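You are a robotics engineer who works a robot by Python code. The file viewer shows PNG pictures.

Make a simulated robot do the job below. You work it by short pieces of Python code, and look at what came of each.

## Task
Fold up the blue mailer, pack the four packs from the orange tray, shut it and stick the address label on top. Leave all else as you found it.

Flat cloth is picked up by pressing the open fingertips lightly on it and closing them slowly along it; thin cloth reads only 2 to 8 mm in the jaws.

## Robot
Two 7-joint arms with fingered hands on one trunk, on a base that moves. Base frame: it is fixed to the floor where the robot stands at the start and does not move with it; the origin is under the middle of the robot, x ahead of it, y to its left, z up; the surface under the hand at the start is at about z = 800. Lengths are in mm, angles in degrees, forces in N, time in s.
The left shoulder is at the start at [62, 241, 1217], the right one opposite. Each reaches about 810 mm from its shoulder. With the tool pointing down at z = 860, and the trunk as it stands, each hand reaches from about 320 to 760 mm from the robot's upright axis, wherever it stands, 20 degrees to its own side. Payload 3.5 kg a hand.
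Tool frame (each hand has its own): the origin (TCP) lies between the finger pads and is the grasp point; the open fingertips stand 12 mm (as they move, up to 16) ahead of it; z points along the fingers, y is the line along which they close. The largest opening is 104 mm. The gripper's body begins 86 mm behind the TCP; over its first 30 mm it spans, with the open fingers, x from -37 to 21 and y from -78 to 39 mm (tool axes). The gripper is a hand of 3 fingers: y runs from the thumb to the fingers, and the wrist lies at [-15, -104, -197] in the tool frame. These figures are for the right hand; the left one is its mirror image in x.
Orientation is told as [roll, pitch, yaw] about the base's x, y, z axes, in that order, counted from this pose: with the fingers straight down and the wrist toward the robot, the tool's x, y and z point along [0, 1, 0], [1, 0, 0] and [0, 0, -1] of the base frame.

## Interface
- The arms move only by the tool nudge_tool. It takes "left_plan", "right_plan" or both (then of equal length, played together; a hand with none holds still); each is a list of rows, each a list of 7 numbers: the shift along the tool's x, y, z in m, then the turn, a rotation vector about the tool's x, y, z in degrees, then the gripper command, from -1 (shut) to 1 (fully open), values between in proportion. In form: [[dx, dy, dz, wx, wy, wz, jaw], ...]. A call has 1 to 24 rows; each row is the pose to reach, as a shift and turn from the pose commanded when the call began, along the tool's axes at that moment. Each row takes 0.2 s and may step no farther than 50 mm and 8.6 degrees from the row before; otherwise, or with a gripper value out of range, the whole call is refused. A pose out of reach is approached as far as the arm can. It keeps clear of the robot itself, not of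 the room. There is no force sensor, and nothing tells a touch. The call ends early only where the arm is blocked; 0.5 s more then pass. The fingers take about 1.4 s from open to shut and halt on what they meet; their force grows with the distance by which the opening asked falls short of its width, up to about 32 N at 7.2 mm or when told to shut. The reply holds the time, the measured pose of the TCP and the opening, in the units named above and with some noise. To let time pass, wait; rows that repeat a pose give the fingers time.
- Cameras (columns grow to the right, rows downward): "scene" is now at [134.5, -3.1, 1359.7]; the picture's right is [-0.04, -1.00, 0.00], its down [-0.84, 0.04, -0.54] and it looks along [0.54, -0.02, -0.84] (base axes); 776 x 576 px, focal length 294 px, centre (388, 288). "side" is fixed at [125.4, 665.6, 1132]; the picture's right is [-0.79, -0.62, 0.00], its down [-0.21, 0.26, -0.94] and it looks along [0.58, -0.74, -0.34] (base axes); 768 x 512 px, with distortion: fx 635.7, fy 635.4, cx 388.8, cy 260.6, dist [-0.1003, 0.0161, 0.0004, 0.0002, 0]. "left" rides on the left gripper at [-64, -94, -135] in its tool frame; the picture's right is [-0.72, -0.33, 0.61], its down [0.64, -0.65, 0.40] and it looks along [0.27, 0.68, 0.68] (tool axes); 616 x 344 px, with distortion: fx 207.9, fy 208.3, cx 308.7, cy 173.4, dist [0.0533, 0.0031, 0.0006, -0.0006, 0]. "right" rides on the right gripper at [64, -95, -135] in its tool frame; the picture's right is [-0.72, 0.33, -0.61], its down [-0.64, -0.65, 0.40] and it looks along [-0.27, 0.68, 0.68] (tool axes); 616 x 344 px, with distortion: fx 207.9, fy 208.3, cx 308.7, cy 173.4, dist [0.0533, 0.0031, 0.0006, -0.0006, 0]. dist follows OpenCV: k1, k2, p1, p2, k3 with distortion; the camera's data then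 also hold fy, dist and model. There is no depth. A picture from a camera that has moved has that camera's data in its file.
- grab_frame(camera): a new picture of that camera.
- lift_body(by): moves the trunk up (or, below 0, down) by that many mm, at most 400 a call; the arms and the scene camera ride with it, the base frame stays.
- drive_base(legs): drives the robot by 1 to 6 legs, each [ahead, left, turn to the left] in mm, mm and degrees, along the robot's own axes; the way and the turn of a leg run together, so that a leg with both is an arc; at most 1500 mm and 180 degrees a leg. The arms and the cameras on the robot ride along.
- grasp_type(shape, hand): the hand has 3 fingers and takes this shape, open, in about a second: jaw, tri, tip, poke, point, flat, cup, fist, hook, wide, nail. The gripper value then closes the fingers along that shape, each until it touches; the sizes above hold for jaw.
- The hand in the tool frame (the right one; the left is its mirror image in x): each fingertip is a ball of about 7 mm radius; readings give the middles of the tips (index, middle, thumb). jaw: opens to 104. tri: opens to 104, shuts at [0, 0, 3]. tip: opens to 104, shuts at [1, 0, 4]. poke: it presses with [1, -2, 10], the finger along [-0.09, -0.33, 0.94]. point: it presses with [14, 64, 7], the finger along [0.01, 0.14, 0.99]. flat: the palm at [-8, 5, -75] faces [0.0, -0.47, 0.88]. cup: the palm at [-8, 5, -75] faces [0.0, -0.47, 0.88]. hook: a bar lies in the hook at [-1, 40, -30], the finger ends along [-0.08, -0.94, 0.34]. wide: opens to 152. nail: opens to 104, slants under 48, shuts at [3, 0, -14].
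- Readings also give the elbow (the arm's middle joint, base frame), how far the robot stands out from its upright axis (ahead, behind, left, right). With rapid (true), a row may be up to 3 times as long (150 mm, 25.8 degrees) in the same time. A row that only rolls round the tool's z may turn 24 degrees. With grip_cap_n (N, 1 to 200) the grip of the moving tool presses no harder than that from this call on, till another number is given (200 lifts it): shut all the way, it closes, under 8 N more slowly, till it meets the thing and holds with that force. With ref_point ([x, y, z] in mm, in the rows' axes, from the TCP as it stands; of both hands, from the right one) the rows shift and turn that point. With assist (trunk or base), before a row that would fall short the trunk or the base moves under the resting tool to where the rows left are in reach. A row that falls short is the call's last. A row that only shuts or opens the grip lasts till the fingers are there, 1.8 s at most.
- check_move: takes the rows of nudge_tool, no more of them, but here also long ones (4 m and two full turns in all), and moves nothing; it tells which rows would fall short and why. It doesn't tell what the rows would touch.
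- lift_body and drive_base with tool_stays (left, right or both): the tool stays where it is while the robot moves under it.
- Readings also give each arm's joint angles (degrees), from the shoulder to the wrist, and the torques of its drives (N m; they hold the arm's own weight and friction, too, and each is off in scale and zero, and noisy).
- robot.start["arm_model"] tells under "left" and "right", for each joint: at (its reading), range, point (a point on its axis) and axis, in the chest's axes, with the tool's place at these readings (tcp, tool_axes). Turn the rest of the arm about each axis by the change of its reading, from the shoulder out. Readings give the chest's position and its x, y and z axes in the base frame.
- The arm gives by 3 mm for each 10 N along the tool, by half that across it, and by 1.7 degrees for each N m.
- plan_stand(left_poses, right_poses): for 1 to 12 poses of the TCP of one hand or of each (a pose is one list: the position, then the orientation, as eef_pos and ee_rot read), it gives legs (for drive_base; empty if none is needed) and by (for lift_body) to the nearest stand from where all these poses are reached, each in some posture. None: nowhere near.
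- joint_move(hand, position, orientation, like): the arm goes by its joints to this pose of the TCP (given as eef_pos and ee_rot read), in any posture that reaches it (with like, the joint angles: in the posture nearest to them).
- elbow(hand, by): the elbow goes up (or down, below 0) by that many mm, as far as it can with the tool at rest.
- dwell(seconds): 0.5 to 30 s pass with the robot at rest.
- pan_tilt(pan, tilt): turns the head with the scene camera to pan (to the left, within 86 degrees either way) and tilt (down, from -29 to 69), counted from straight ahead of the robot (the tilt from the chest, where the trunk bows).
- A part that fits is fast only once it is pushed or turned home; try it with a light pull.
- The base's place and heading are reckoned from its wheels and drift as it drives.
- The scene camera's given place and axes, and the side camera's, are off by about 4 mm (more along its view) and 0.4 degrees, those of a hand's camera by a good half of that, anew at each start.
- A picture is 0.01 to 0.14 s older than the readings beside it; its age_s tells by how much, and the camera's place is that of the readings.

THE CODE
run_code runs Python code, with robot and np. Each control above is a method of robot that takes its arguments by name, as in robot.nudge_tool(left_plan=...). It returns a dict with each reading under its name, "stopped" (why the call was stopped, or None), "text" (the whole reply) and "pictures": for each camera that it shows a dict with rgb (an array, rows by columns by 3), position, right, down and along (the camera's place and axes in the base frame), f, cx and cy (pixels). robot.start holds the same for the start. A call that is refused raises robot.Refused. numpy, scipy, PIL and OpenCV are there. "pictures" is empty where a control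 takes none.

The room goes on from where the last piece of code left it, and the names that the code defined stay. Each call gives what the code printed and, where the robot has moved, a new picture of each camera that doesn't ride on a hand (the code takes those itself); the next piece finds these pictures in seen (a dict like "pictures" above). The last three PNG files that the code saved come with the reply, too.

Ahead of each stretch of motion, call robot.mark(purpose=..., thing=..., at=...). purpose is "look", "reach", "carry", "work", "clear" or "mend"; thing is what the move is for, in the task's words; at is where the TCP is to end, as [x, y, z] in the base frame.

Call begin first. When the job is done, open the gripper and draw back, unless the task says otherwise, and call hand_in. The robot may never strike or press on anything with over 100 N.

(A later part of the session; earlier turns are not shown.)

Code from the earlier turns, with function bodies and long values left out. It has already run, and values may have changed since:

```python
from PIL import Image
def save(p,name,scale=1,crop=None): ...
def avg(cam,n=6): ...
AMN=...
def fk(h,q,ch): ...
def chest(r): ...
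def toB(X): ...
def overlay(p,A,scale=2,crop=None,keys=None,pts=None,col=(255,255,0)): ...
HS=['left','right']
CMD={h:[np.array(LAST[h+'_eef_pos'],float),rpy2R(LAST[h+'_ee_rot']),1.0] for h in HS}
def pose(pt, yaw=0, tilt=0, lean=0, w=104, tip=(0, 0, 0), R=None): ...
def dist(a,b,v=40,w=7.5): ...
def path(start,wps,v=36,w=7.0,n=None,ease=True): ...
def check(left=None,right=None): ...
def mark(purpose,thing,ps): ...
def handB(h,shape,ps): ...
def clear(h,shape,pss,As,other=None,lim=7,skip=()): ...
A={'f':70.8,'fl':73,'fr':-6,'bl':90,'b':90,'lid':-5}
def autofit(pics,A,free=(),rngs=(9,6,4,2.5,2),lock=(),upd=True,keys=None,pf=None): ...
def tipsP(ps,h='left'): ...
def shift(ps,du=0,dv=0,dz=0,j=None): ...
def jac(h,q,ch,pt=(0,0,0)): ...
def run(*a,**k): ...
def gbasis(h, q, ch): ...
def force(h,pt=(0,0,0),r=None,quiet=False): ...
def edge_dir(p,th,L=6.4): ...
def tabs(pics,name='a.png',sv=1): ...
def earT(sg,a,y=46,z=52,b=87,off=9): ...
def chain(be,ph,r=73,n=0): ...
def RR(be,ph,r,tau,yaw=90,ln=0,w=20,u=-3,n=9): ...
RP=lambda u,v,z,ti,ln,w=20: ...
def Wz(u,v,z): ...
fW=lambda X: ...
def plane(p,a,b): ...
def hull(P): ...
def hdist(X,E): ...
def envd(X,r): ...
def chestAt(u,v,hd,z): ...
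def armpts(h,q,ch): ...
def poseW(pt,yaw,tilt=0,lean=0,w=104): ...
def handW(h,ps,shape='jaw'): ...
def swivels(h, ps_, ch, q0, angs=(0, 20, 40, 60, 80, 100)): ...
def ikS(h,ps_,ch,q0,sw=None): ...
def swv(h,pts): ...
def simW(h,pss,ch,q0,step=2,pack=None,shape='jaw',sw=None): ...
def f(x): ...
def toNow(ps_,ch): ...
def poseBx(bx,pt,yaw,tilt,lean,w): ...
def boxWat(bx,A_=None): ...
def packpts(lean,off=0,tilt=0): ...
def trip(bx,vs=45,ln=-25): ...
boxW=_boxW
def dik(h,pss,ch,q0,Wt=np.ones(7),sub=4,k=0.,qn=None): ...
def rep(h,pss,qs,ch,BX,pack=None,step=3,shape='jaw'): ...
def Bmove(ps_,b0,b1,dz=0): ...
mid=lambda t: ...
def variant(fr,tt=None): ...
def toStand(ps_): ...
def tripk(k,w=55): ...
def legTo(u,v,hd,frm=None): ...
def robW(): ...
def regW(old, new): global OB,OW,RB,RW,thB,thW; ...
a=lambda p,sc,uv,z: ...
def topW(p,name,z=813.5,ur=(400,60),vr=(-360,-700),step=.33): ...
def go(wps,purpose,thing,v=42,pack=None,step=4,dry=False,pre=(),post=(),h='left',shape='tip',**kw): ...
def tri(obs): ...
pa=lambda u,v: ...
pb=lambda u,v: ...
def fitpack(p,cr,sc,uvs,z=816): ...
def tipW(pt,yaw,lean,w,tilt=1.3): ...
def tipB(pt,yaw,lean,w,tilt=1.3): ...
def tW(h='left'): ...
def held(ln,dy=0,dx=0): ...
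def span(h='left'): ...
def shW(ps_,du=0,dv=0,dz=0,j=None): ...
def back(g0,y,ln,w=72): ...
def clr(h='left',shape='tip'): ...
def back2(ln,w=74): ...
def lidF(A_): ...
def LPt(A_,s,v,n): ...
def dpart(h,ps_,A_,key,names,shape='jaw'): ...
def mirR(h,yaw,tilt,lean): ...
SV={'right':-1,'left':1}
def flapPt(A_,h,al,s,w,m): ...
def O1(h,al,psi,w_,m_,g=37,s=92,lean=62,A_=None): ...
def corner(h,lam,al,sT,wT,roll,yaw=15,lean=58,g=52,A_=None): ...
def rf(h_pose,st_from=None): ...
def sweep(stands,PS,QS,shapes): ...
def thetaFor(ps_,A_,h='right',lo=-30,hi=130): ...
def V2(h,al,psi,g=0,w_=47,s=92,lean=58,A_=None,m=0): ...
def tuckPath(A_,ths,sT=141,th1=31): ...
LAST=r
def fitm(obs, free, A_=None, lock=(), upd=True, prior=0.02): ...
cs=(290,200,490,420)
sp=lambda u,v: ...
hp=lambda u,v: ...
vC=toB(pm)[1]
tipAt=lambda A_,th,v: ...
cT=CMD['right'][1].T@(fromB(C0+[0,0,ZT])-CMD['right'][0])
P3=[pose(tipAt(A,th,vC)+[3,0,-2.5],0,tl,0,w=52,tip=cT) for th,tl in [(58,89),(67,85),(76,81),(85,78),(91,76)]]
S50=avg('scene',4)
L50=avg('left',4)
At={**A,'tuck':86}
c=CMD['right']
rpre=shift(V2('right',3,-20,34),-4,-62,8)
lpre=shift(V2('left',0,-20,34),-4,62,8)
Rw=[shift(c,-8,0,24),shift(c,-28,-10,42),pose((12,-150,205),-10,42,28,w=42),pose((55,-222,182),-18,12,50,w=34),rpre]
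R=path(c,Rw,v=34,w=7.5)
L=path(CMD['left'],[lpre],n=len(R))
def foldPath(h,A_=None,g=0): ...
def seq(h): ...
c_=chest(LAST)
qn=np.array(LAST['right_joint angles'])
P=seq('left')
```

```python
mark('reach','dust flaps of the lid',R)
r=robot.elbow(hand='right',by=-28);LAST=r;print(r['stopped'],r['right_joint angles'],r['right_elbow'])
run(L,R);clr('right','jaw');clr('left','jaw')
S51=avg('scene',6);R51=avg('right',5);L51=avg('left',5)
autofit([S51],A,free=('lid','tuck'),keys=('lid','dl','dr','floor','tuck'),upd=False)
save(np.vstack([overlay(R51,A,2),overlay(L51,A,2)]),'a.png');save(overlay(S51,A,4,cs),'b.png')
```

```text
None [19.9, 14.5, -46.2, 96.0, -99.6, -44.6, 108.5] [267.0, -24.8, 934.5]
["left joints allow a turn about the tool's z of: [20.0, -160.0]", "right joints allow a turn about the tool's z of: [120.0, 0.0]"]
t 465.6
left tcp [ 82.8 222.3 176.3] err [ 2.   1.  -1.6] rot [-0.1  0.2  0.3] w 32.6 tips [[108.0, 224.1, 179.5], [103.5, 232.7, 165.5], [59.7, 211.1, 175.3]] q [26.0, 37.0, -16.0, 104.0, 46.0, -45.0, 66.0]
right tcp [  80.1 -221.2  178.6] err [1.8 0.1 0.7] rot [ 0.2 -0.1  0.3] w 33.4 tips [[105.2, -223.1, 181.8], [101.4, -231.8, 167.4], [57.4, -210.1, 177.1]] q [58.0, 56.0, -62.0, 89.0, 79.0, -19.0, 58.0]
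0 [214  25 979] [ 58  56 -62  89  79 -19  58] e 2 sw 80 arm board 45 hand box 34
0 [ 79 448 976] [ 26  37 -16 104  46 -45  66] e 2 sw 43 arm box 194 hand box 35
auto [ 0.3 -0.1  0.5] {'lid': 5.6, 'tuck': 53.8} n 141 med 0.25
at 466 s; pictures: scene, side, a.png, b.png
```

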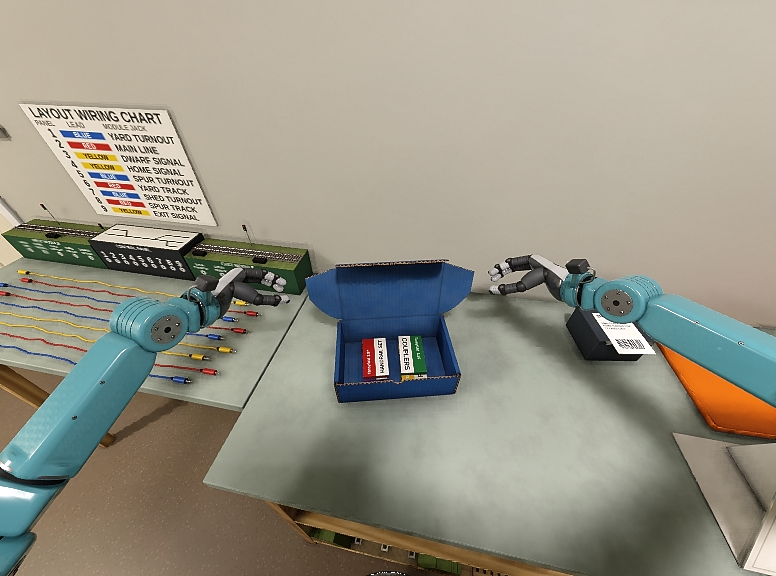

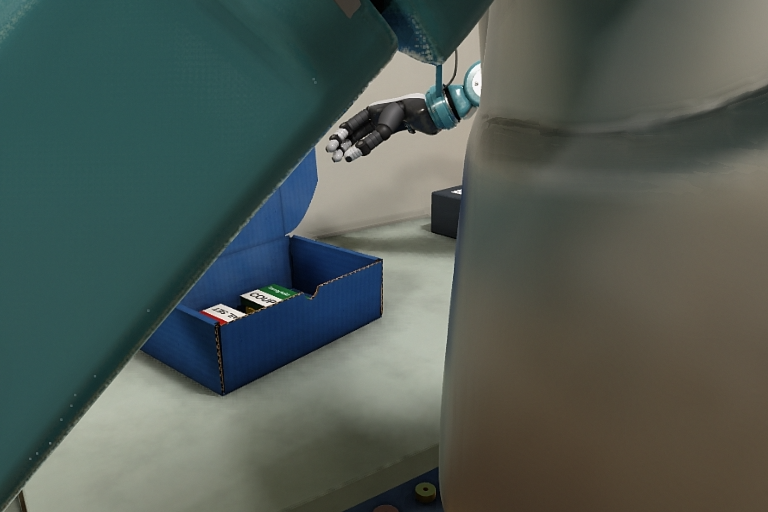

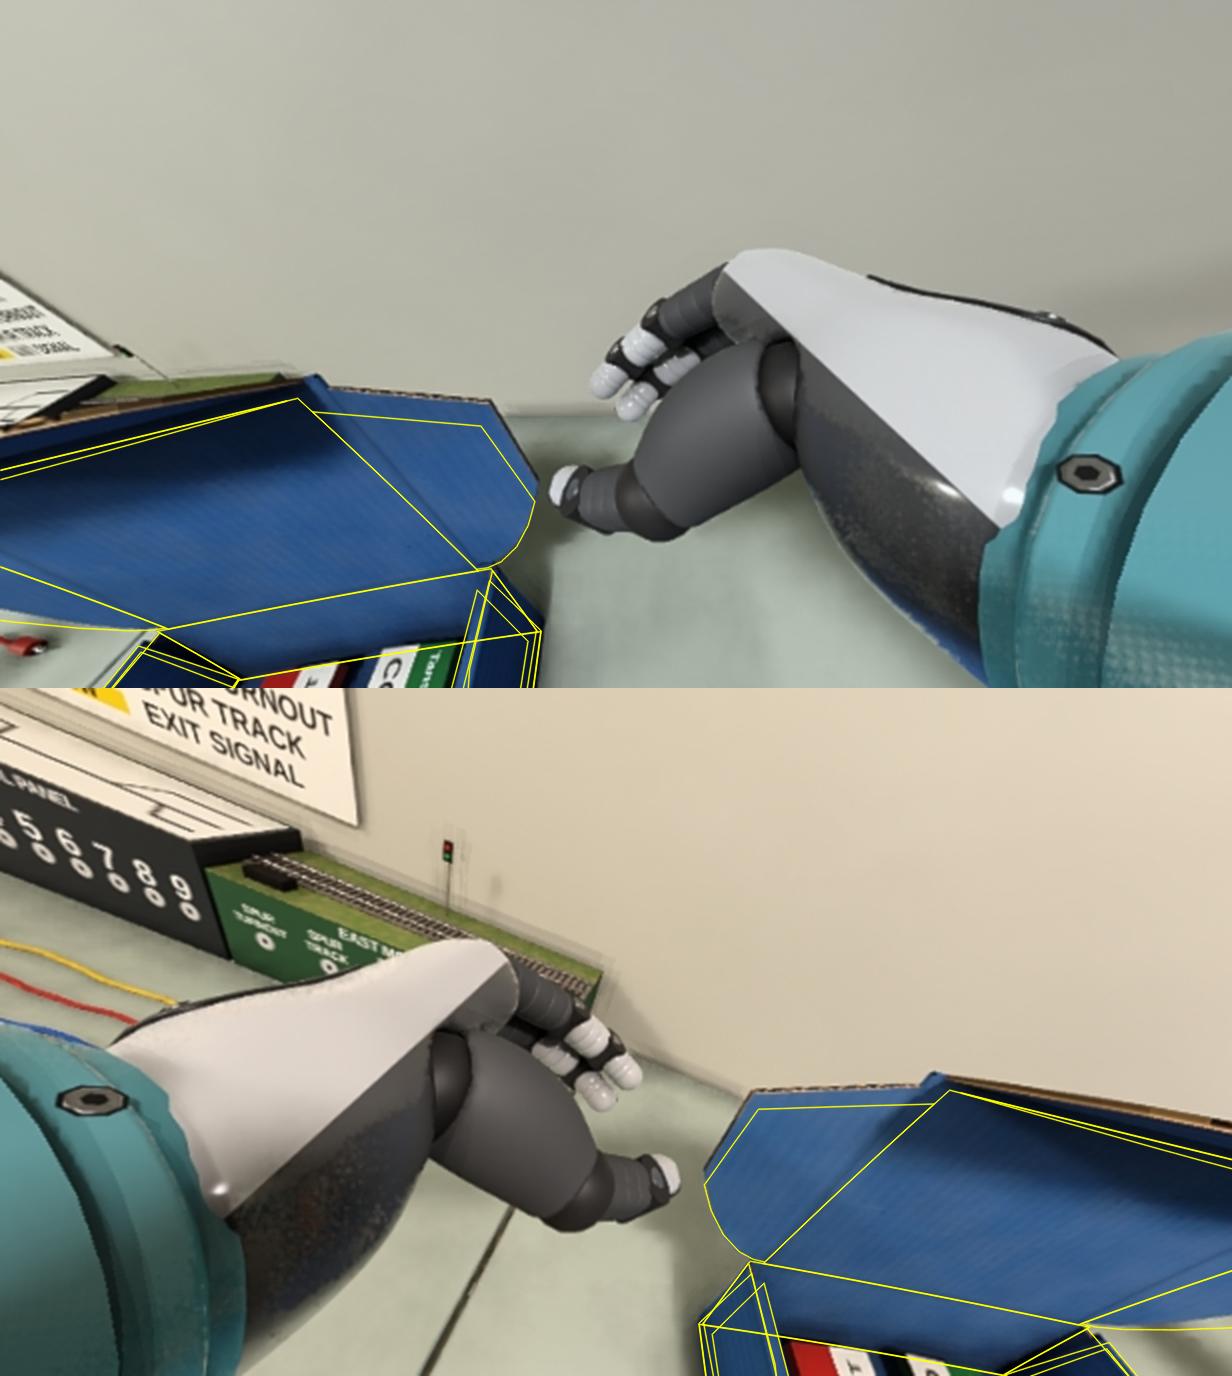

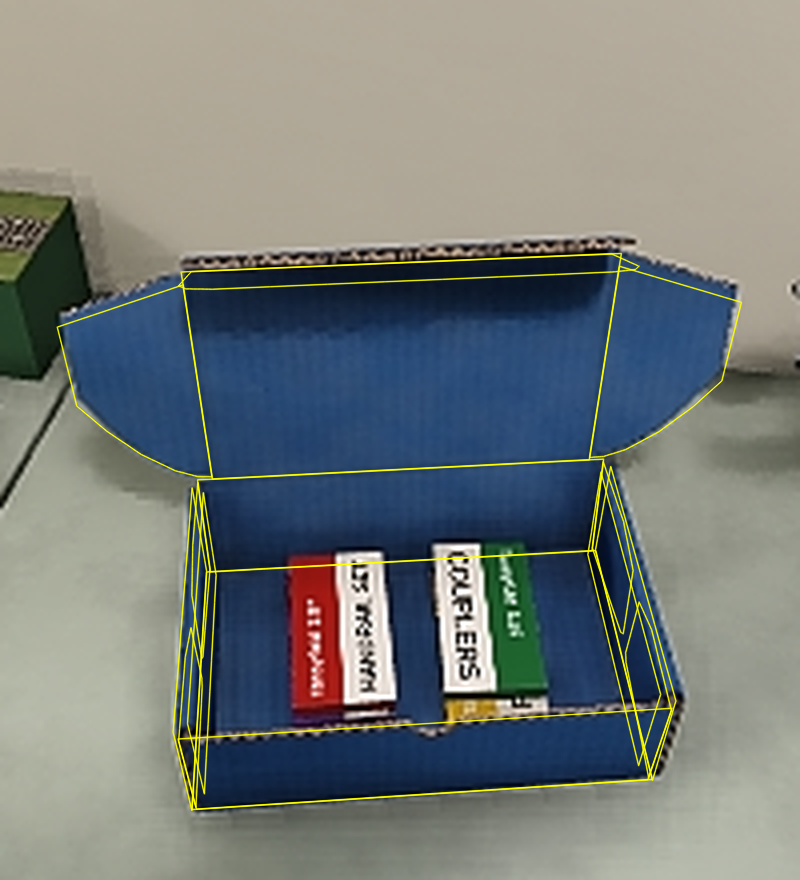

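```python
obs=[(S51,sp(193,809),'floor',3),(S51,sp(657,780),'floor',0),(S51,sp(61,318),'dl',6),(S51,sp(738,285),'dr',6),(S51,sp(79,403),'dl',5),(S51,sp(724,375),'dr',5),
     (L51,hp(751,1093-688),'dl',6),(L51,hp(934,1075-688),'lid',2),(L51,hp(1090,1328-688),'lid',0),(L51,hp(704,1172-688),'dl',5),(L51,hp(765,1262-688),'lid',3),
     (R51,hp(316,376),'lid',1),(R51,hp(491,401),'dr',6),(R51,hp(539,485),'dr',5),(R51,hp(487,566),'lid',0),(R51,hp(160,630),'lid',3)]
fitm(obs,('b','lid','dl','dr'));A['tuck']=55
save(np.vstack([overlay(R51,A,2),overlay(L51,A,2)]),'a.png');save(overlay(S51,A,4,cs),'b.png')
```

```text
[ 0.4 -1.1  0.2] {'b': 84.5, 'lid': 0.1, 'dl': -1.0, 'dr': 1.7} res [0.4, 0.1, -0.6, -0.5, 0.2, -0.9, -0.5, 0.4, 0.2, -1.2, -1.2, -1.3, 1.0, -0.5, 0.1, -0.8, -4.8, -1.0, -0.2, 1.1, 0.1, 2.0, 0.4, 2.0, 0.3, 0.9, 0.4, -0.1, -4.0, 2.8, 3.8, 0.6]
B [666.8 221.1   0. ] -1.39
at 466 s; pictures: a.png, b.png
```

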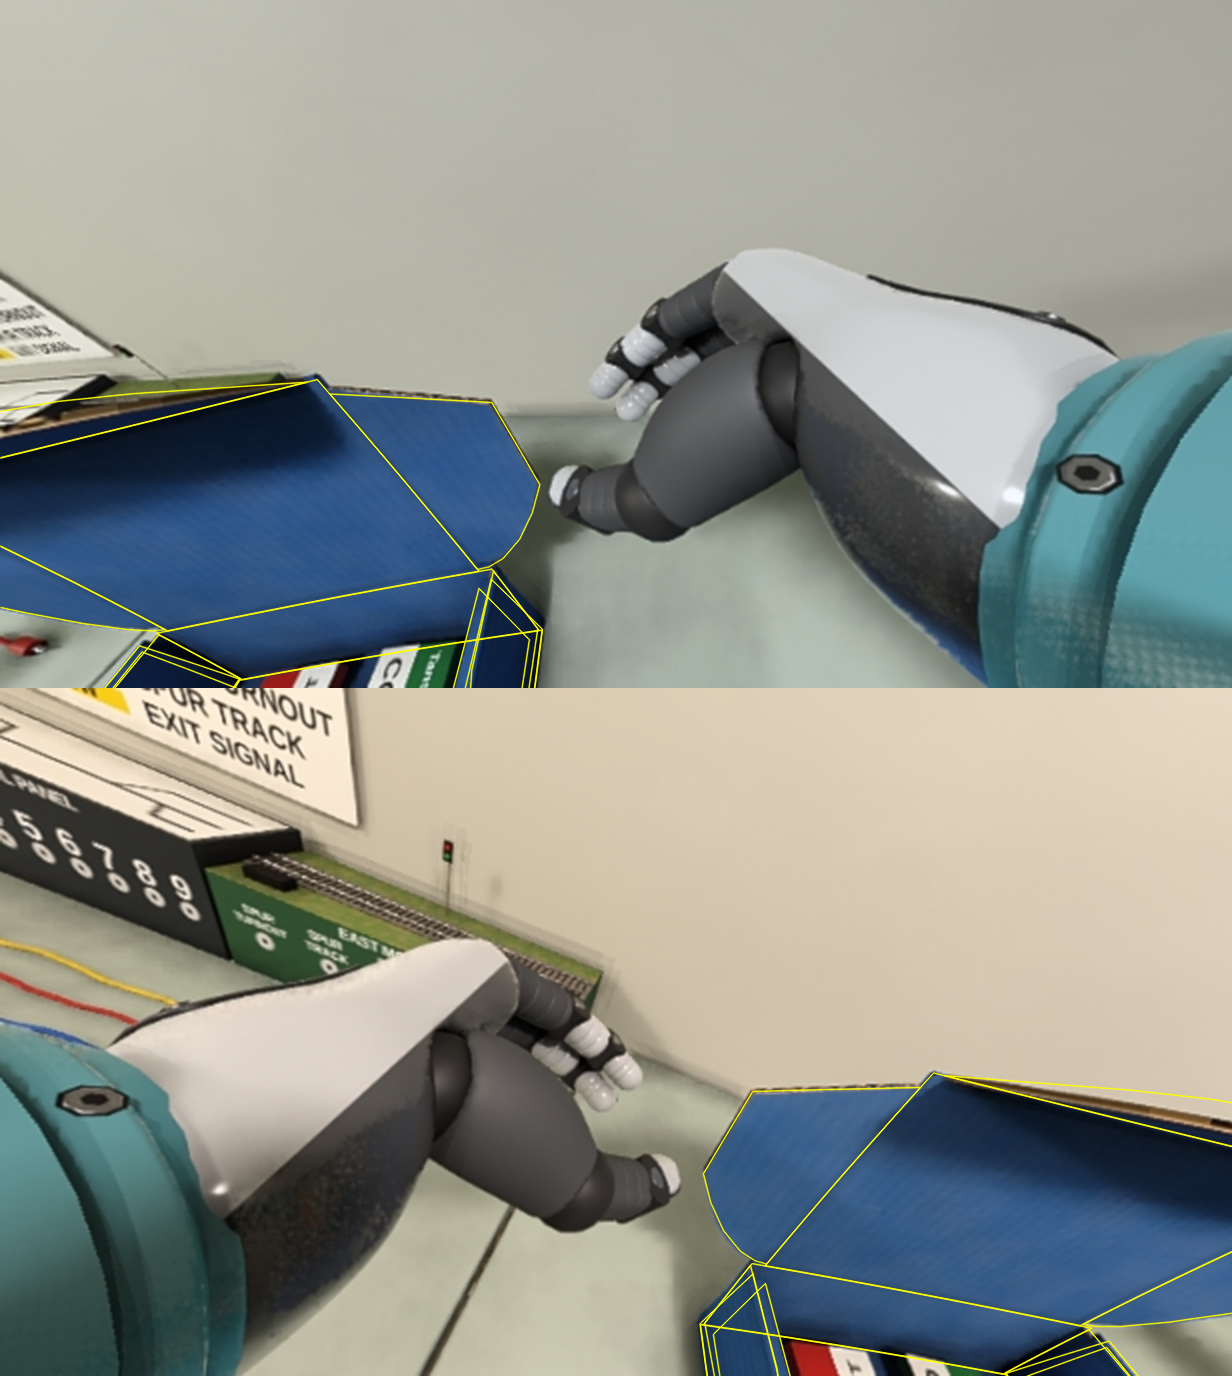

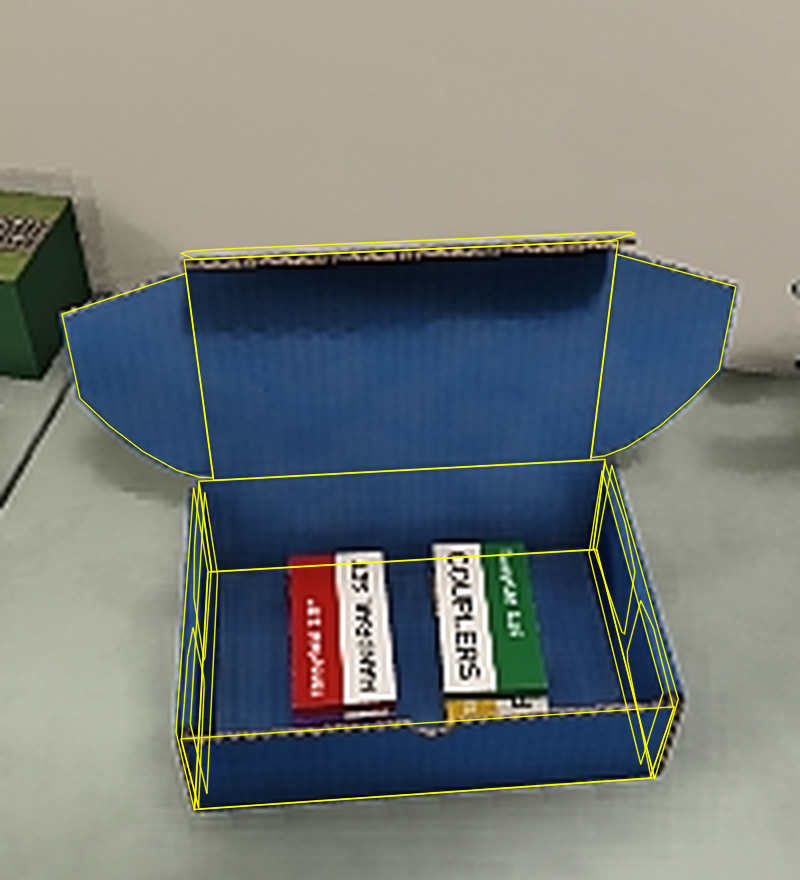

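```python
import time
S=avg('scene',4);L=avg('left',3);R=avg('right',3)
Image.fromarray(overlay(S,A,scale=3,crop=(240,150,560,440),keys=['lid','dl','dr','tuck','f','b','ol','or'])).save('a.png')
Image.fromarray(overlay(L,A,scale=2,keys=['lid','dl','tuck','ol','b'])).save('b.png')
Image.fromarray(overlay(R,A,scale=2,keys=['lid','dr','tuck','or','b'])).save('c.png')
for h in HS: print(h,tipsP(CMD[h],h).tolist(),LAST[h+'_joint angles'])
```

```text
left [[105.9, 224.3, 181.0], [102.7, 233.1, 166.5], [58.4, 211.4, 176.4]] [25.5, 36.9, -15.5, 103.5, 45.5, -44.7, 66.1]
right [[101.9, -222.8, 181.1], [98.7, -231.6, 166.5], [54.6, -209.5, 176.4]] [57.5, 55.7, -62.1, 88.8, 79.4, -19.3, 58.2]
at 466 s; pictures: a.png, b.png, c.png
```

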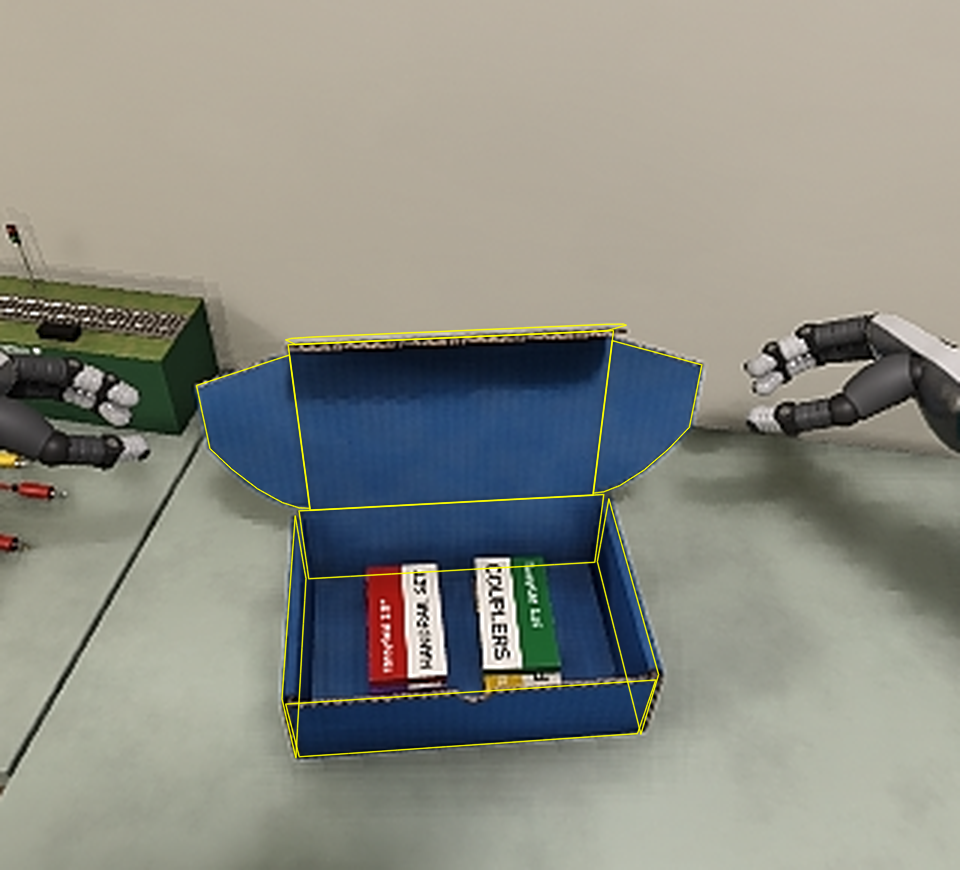

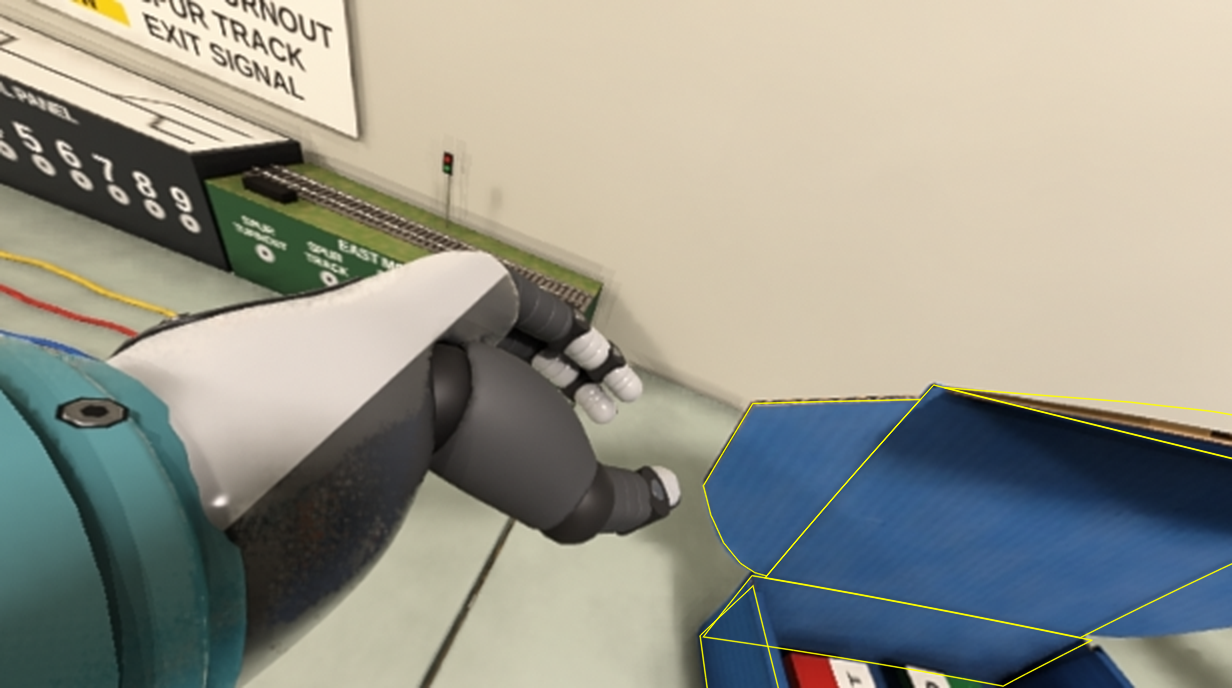

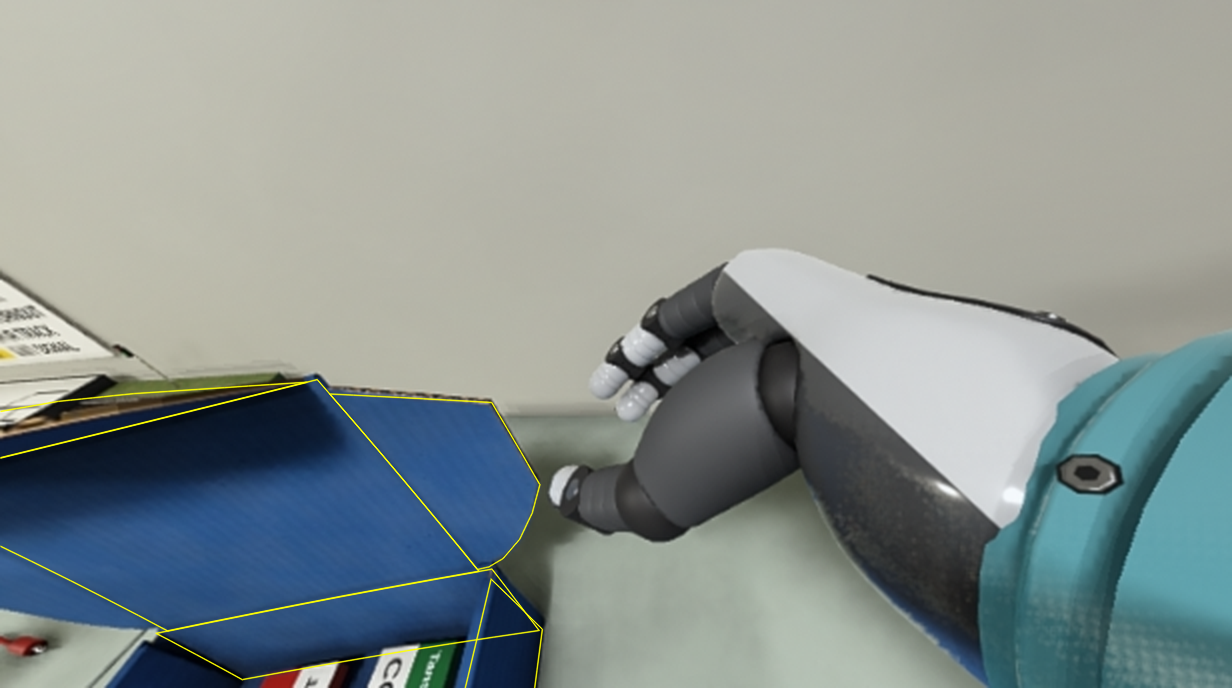

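```python
PP={}
c=chest(LAST)
for h in HS:
    al0=A['dl'] if h=='left' else A['dr']
    Pin=path(CMD[h],[V2(h,al0,-20,34)],v=30)
    Pf=foldPath(h)
    PP[h]=(Pin,Pf)
    P_=Pin+Pf
    print(h,len(Pin),len(Pf),tipsP(Pin[-1],h).tolist())
    rep(h,P_,dik(h,P_,c,LAST[h+'_joint angles'],sub=2),c,boxW(),step=2,shape='jaw')
    check(**{h:P_})
    print('steps',[round(dist(a_,b_,50,8.6),2) for a_,b_ in zip(P_[:-1],P_[1:])])
key={'left':'dl','right':'dr'}
for h in HS:
    As=[{**A,key[h]:al} for al in [4,10,18,27,36,45,54,63,72,81,89]]
    o='left' if h=='right' else 'right'
    clear(h,'jaw',PP[h][1],As,other=(o,'jaw',PP[o][1]),lim=8,skip=(key[h],))
```

```text
left 4 11 [[116.4, 161.6, 172.7], [113.2, 170.4, 158.1], [69.0, 148.5, 168.0]]
0 [ 83 437 976] [ 26  36 -16 104  44 -45  67] e 0 sw 42 arm box 196 hand box 33
2 [102 399 971] [ 28  29 -19 103  36 -47  70] e 0 sw 36 arm box 163 hand box 12
4 [103 388 970] [ 28  27 -19 104  32 -48  72] e 0 sw 34 arm box 159 hand box -7
6 [ 93 382 971] [ 23  20 -17 111  13 -55  83] e 0 sw 25 arm box 163 hand box -7
8 [ 82 371 972] [ 19   9 -18 116  -9 -63  91] e 0 sw 14 arm box 158 hand box 9
10 [ 76 358 973] [ 16   0 -21 117 -28 -68  98] e 0 sw 4 arm box 149 hand box 23
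12 [ 73 343 974] [ 16  -8 -25 113 -45 -73 105] e 0 sw -4 arm box 148 hand box 31
14 [ 75 329 974] [ 17 -14 -27 108 -56 -76 112] e 0 sw -8 arm box 148 hand box 34
left 15 ['every row is in reach']
steps [np.float64(0.43), np.float64(0.43), np.float64(0.21), np.float64(0.12), np.float64(0.47), np.float64(0.7), np.float64(0.7), np.float64(0.7), np.float64(0.7), np.float64(0.58), np.float64(0.58), np.float64(0.58), np.float64(0.47), np.float64(0.35)]
right 4 11 [[114.1, -161.6, 172.9], [111.0, -170.3, 158.3], [66.8, -148.5, 168.2]]
0 [211  35 977] [ 57  55 -62  90  73 -20  65] e 0 sw 79 arm board 49 hand box 31
2 [206  76 971] [ 55  49 -59  91  58 -23  76] e 0 sw 74 arm board 59 hand box 12
4 [203  86 970] [ 53  47 -57  92  52 -25  81] e 0 sw 71 arm board 62 hand box -4
6 [191  85 971] [ 42  43 -45 102  26 -38 101] e 0 sw 61 arm board 71 hand box -9
8 [176  87 972] [ 35  37 -39 110   6 -54 114] e 0 sw 51 arm board 83 hand box 7
10 [162  94 973] [ 32  29 -40 114  -8 -68 120] e 0 sw 42 arm board 105 hand box 21
12 [151 105 974] [ 32  20 -42 114 -21 -80 125] e 0 sw 35 arm board 137 hand box 30
14 [145 117 974] [ 33  14 -44 111 -29 -87 127] e 0 sw 30 arm box 148 hand box 33
right 15 ['every row is in reach']
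steps [np.float64(0.42), np.float64(0.42), np.float64(0.21), np.float64(0.12), np.float64(0.47), np.float64(0.7), np.float64(0.7), np.float64(0.7), np.float64(0.7), np.float64(0.58), np.float64(0.58), np.float64(0.58), np.float64(0.47), np.float64(0.35)]
at 466 s; pictures: scene, side
```

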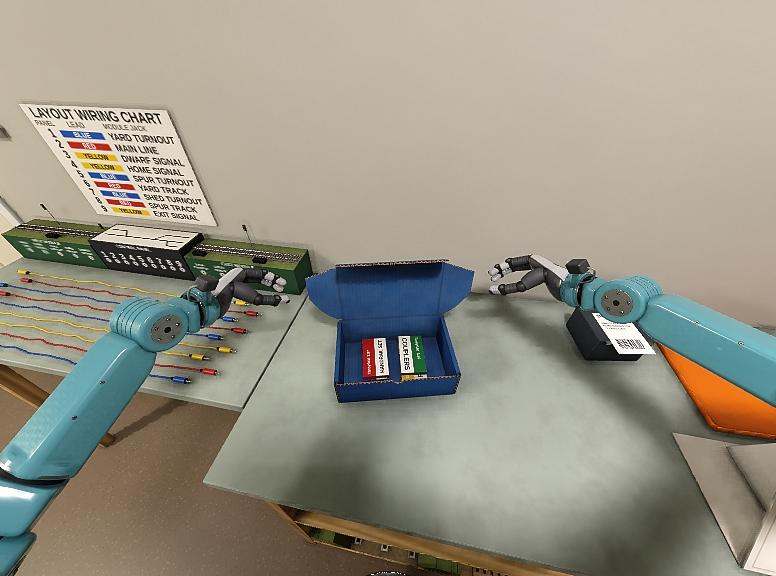

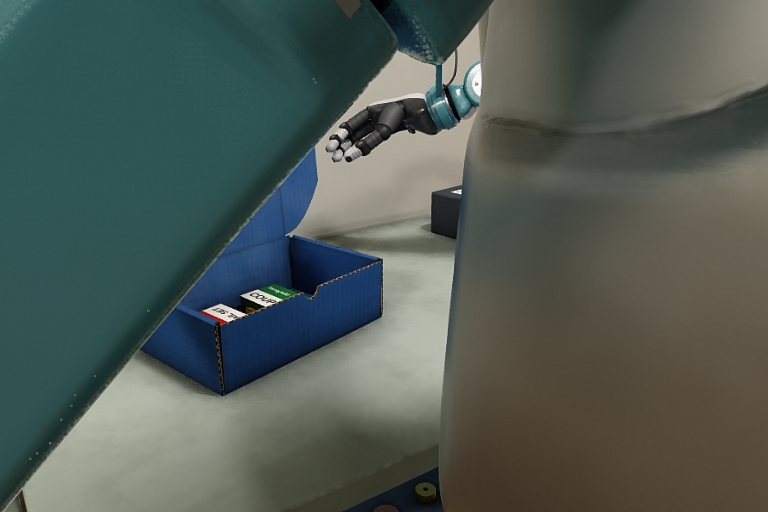

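```python
Q={h:dik(h,PP[h][0]+PP[h][1],c,LAST[h+'_joint angles'],sub=2) for h in HS}
for i in [8,10,12,13,14]:
    Xl,rl=armpts('left',Q['left'][i],c);Xr,rr=armpts('right',Q['right'][i],c)
    D=np.linalg.norm(Xl[:,None]-Xr[None],axis=2)-rl[:,None]-rr[None]
    psl=(PP['left'][0]+PP['left'][1])[i];psr=(PP['right'][0]+PP['right'][1])[i]
    Hl,r1,n1=handB('left','jaw',psl);Hr,r2,n2=handB('right','jaw',psr)
    D2=np.linalg.norm(Hl[:,None]-Hr[None],axis=2)-r1[:,None]-r2[None]
    print(i,D.min().round(),D2.min().round(),toB(psl[0]+psl[1]@[15,-104,-197]).round(),toB(psr[0]+psr[1]@[-15,-104,-197]).round())
print(AMN['right']['rg'])
```

```text
8 309.0 251.0 [-133.  207. 1064.] [-133. -207. 1064.]
10 211.0 181.0 [-151.  158. 1065.] [-151. -158. 1065.]
12 113.0 111.0 [-158.  109. 1065.] [-158. -109. 1065.]
13 70.0 78.0 [-158.   87. 1066.] [-158.  -87. 1066.]
14 35.0 44.0 [-157.   70. 1066.] [-157.  -70. 1066.]
[[ -66.  170.]
 [ -23.  147.]
 [-147.  147.]
 [  14.  144.]
 [-164.  164.]
 [-115.  115.]
 [-172.  172.]]
at 466 s; pictures: none, as the robot has not moved
```

```python
PL_=PP['left'][0];PR_=PP['right'][0]
mark('reach','dust flaps of the mailer',PR_)
PL_=PL_+[[PL_[-1][0],PL_[-1][1],-1.]];PR_=PR_+[[PR_[-1][0],PR_[-1][1],-1.]]
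r=run(left=PL_,right=PR_,grip_cap_n=25)
S=avg('scene',3);L=avg('left',2);R=avg('right',2)
Image.fromarray(overlay(S,A,scale=3,crop=(240,150,560,440),keys=['lid','dl','dr','tuck','f','b','ol','or'])).save('a.png')
Image.fromarray(overlay(L,A,scale=2,keys=['lid','dl','tuck','ol','b'])).save('b.png')
Image.fromarray(overlay(R,A,scale=2,keys=['lid','dr','tuck','or','b'])).save('c.png')
for h in HS: force(h);print(h,span(h))
```

```text
["left joints allow a turn about the tool's z of: [30.0, -150.0]", "right joints allow a turn about the tool's z of: [120.0, -10.0]"]
t 468.8
left tcp [ 94.  159.6 167.5] err [ 2.3  0.3 -2. ] rot [-0.1  0.3 -0. ] w 0.0 tips [[98.4, 153.7, 170.7], [97.5, 165.0, 155.6], [86.6, 154.3, 167.3]] q [29.0, 27.0, -20.0, 102.0, 34.0, -47.0, 70.0]
right tcp [  90.6 -159.8  170.2] err [ 1.2 -0.5  0.5] rot [ 0.2 -0.2  0.2] w 0.1 tips [[94.7, -154.6, 172.2], [93.5, -164.5, 157.8], [84.1, -155.2, 168.6]] q [55.0, 47.0, -58.0, 90.0, 57.0, -24.0, 76.0]
left F on hand [ 9. -7. -3.] res [-1.  -0.8  0.6  0.6 -0.5  0.2 -0. ]
left -1.2439810705107028
right F on hand [ 4.  4. -1.] res [ 0.6 -0.  -0.3  0.1 -0.  -0.3  0. ]
right -2.2910749846383567
at 469 s; pictures: scene, side, a.png, b.png, c.png
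```

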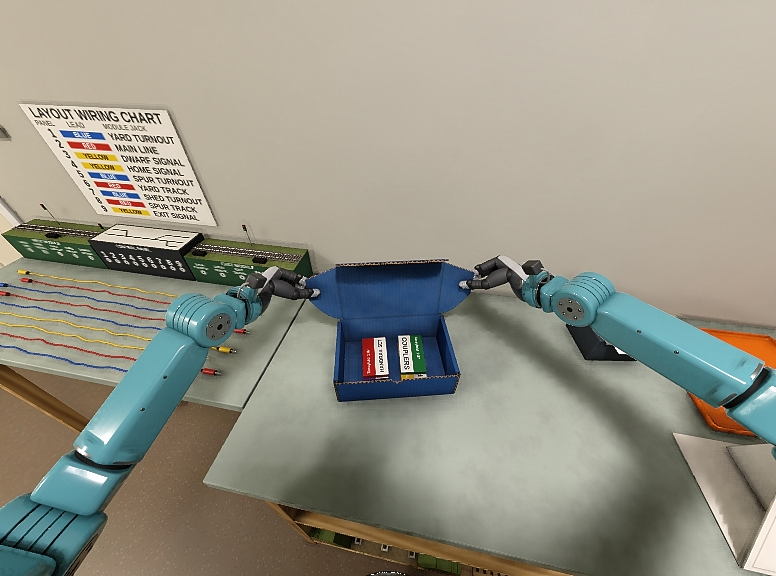

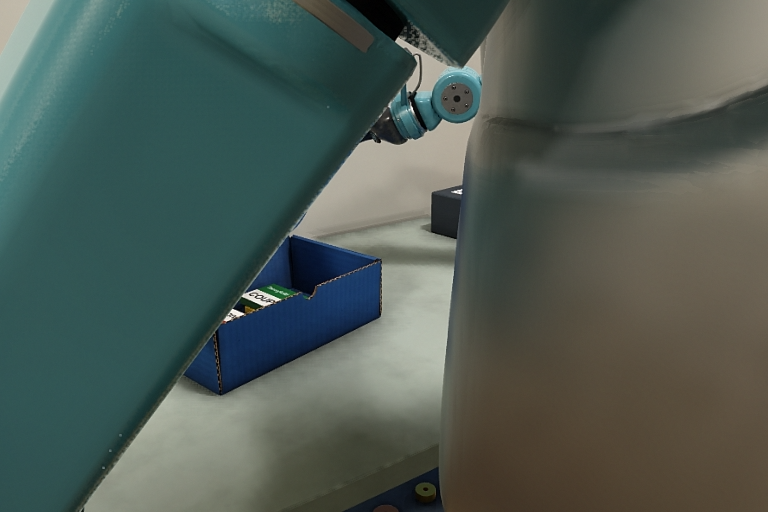

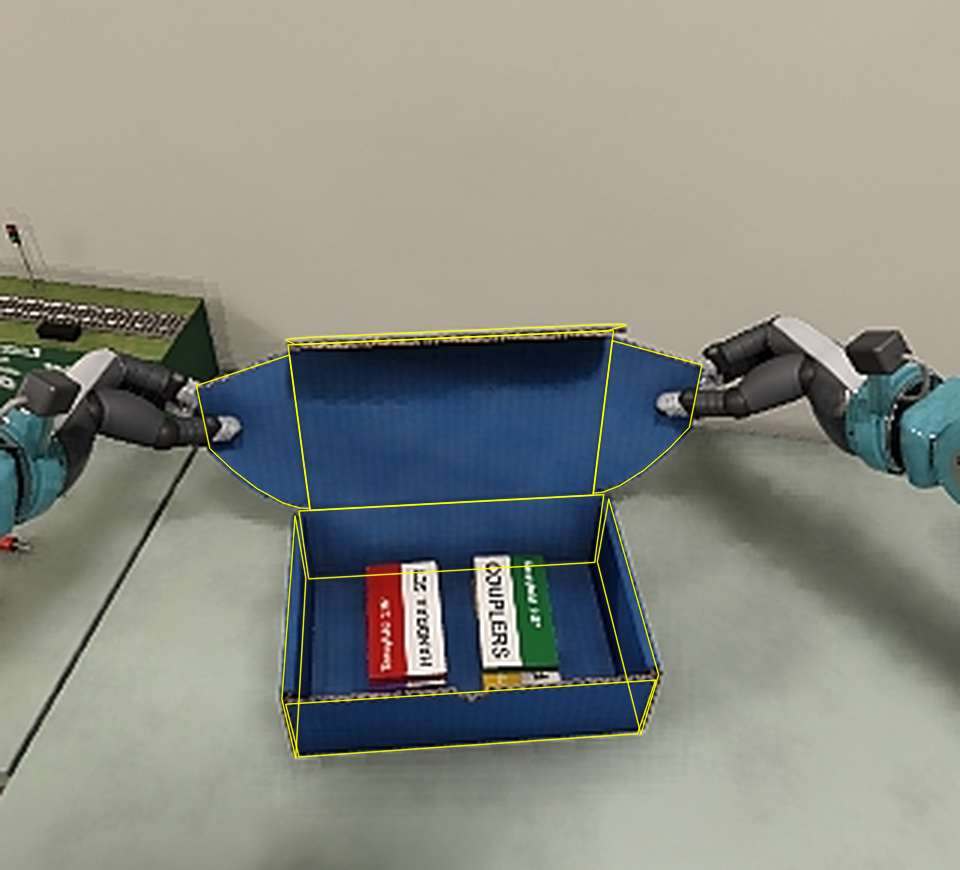

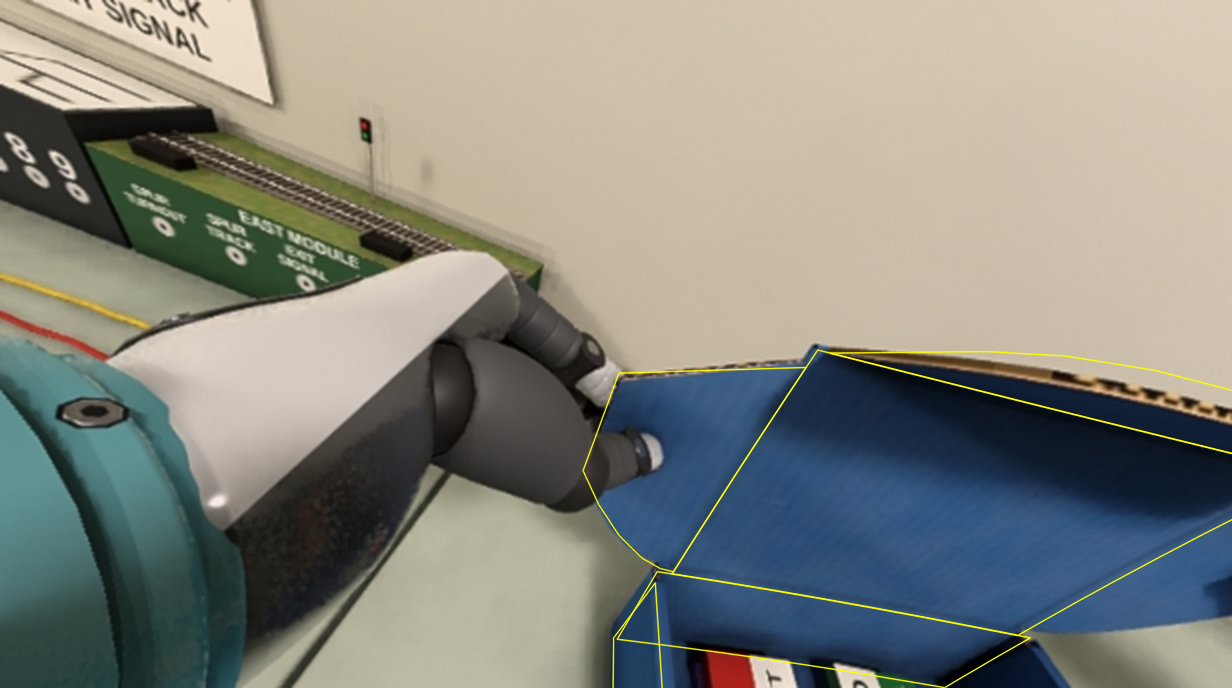

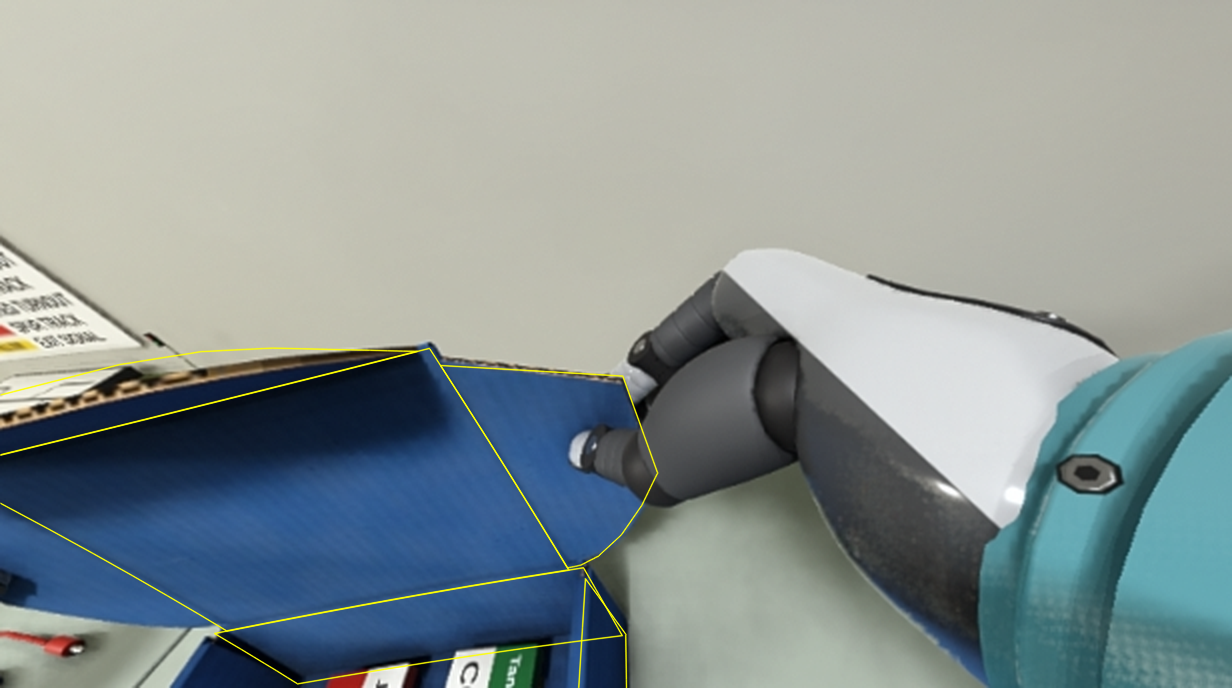

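```python
def fp2(h,lst,dz=-1.5): return [shift(V2(h,al,ps,0,w_=46),0,0,dz) for al,ps in lst]
l1=[(4,-21),(10,-25),(18,-31),(27,-37),(36,-43),(45,-48),(52,-52)]
PL_=fp2('left',l1);PR_=fp2('right',l1)
mark('work','dust flaps of the mailer',PR_)
r=run(left=PL_,right=PR_)
def shots(A_,n=2,keysS=['lid','dl','dr','tuck','f','b','ol','or'],crop=(240,150,560,440)):
    global S,L,R
    S=avg('scene',3);L=avg('left',n);R=avg('right',n)
    Image.fromarray(overlay(S,A_,scale=3,crop=crop,keys=keysS)).save('a.png')
    Image.fromarray(overlay(L,A_,scale=2,keys=['lid','dl','tuck','ol','b'])).save('b.png')
    Image.fromarray(overlay(R,A_,scale=2,keys=['lid','dr','tuck','or','b'])).save('c.png')
shots({**A,'dl':52,'dr':52})
for h in HS: force(h);print(h,span(h))
```

```text
["left joints allow a turn about the tool's z of: [350.0, -40.0]", "right joints allow a turn about the tool's z of: [110.0, -340.0]"]
t 470.6
left tcp [ 56.2 143.7 169.9] err [ 2.8  4.  -1.6] rot [ 0.3 -0.1  0.7] w 0.0 tips [[63.0, 142.2, 172.9], [55.8, 149.5, 159.0], [52.4, 136.7, 169.3]] q [20.0, 8.0, -26.0, 116.0, -24.0, -70.0, 105.0]
right tcp [  57.5 -144.   171.4] err [ 4.1 -4.3 -0.1] rot [-0.4 -0.3  0.2] w 0.1 tips [[64.6, -142.8, 173.3], [57.7, -149.7, 159.0], [54.4, -136.6, 170.8]] q [33.0, 31.0, -40.0, 113.0, -6.0, -65.0, 120.0]
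left F on hand [ 8.  4. -3.] res [-0.3 -0.4  0.6  0.1  0.1  0.1 -0. ]
left -1.054518892385076
right F on hand [ 2. -4.  0.] res [ 0.5 -0.   0.   0.   0.3 -0.2  0. ]
right -1.3192775255324047
at 471 s; pictures: scene, side, a.png, b.png, c.png
```

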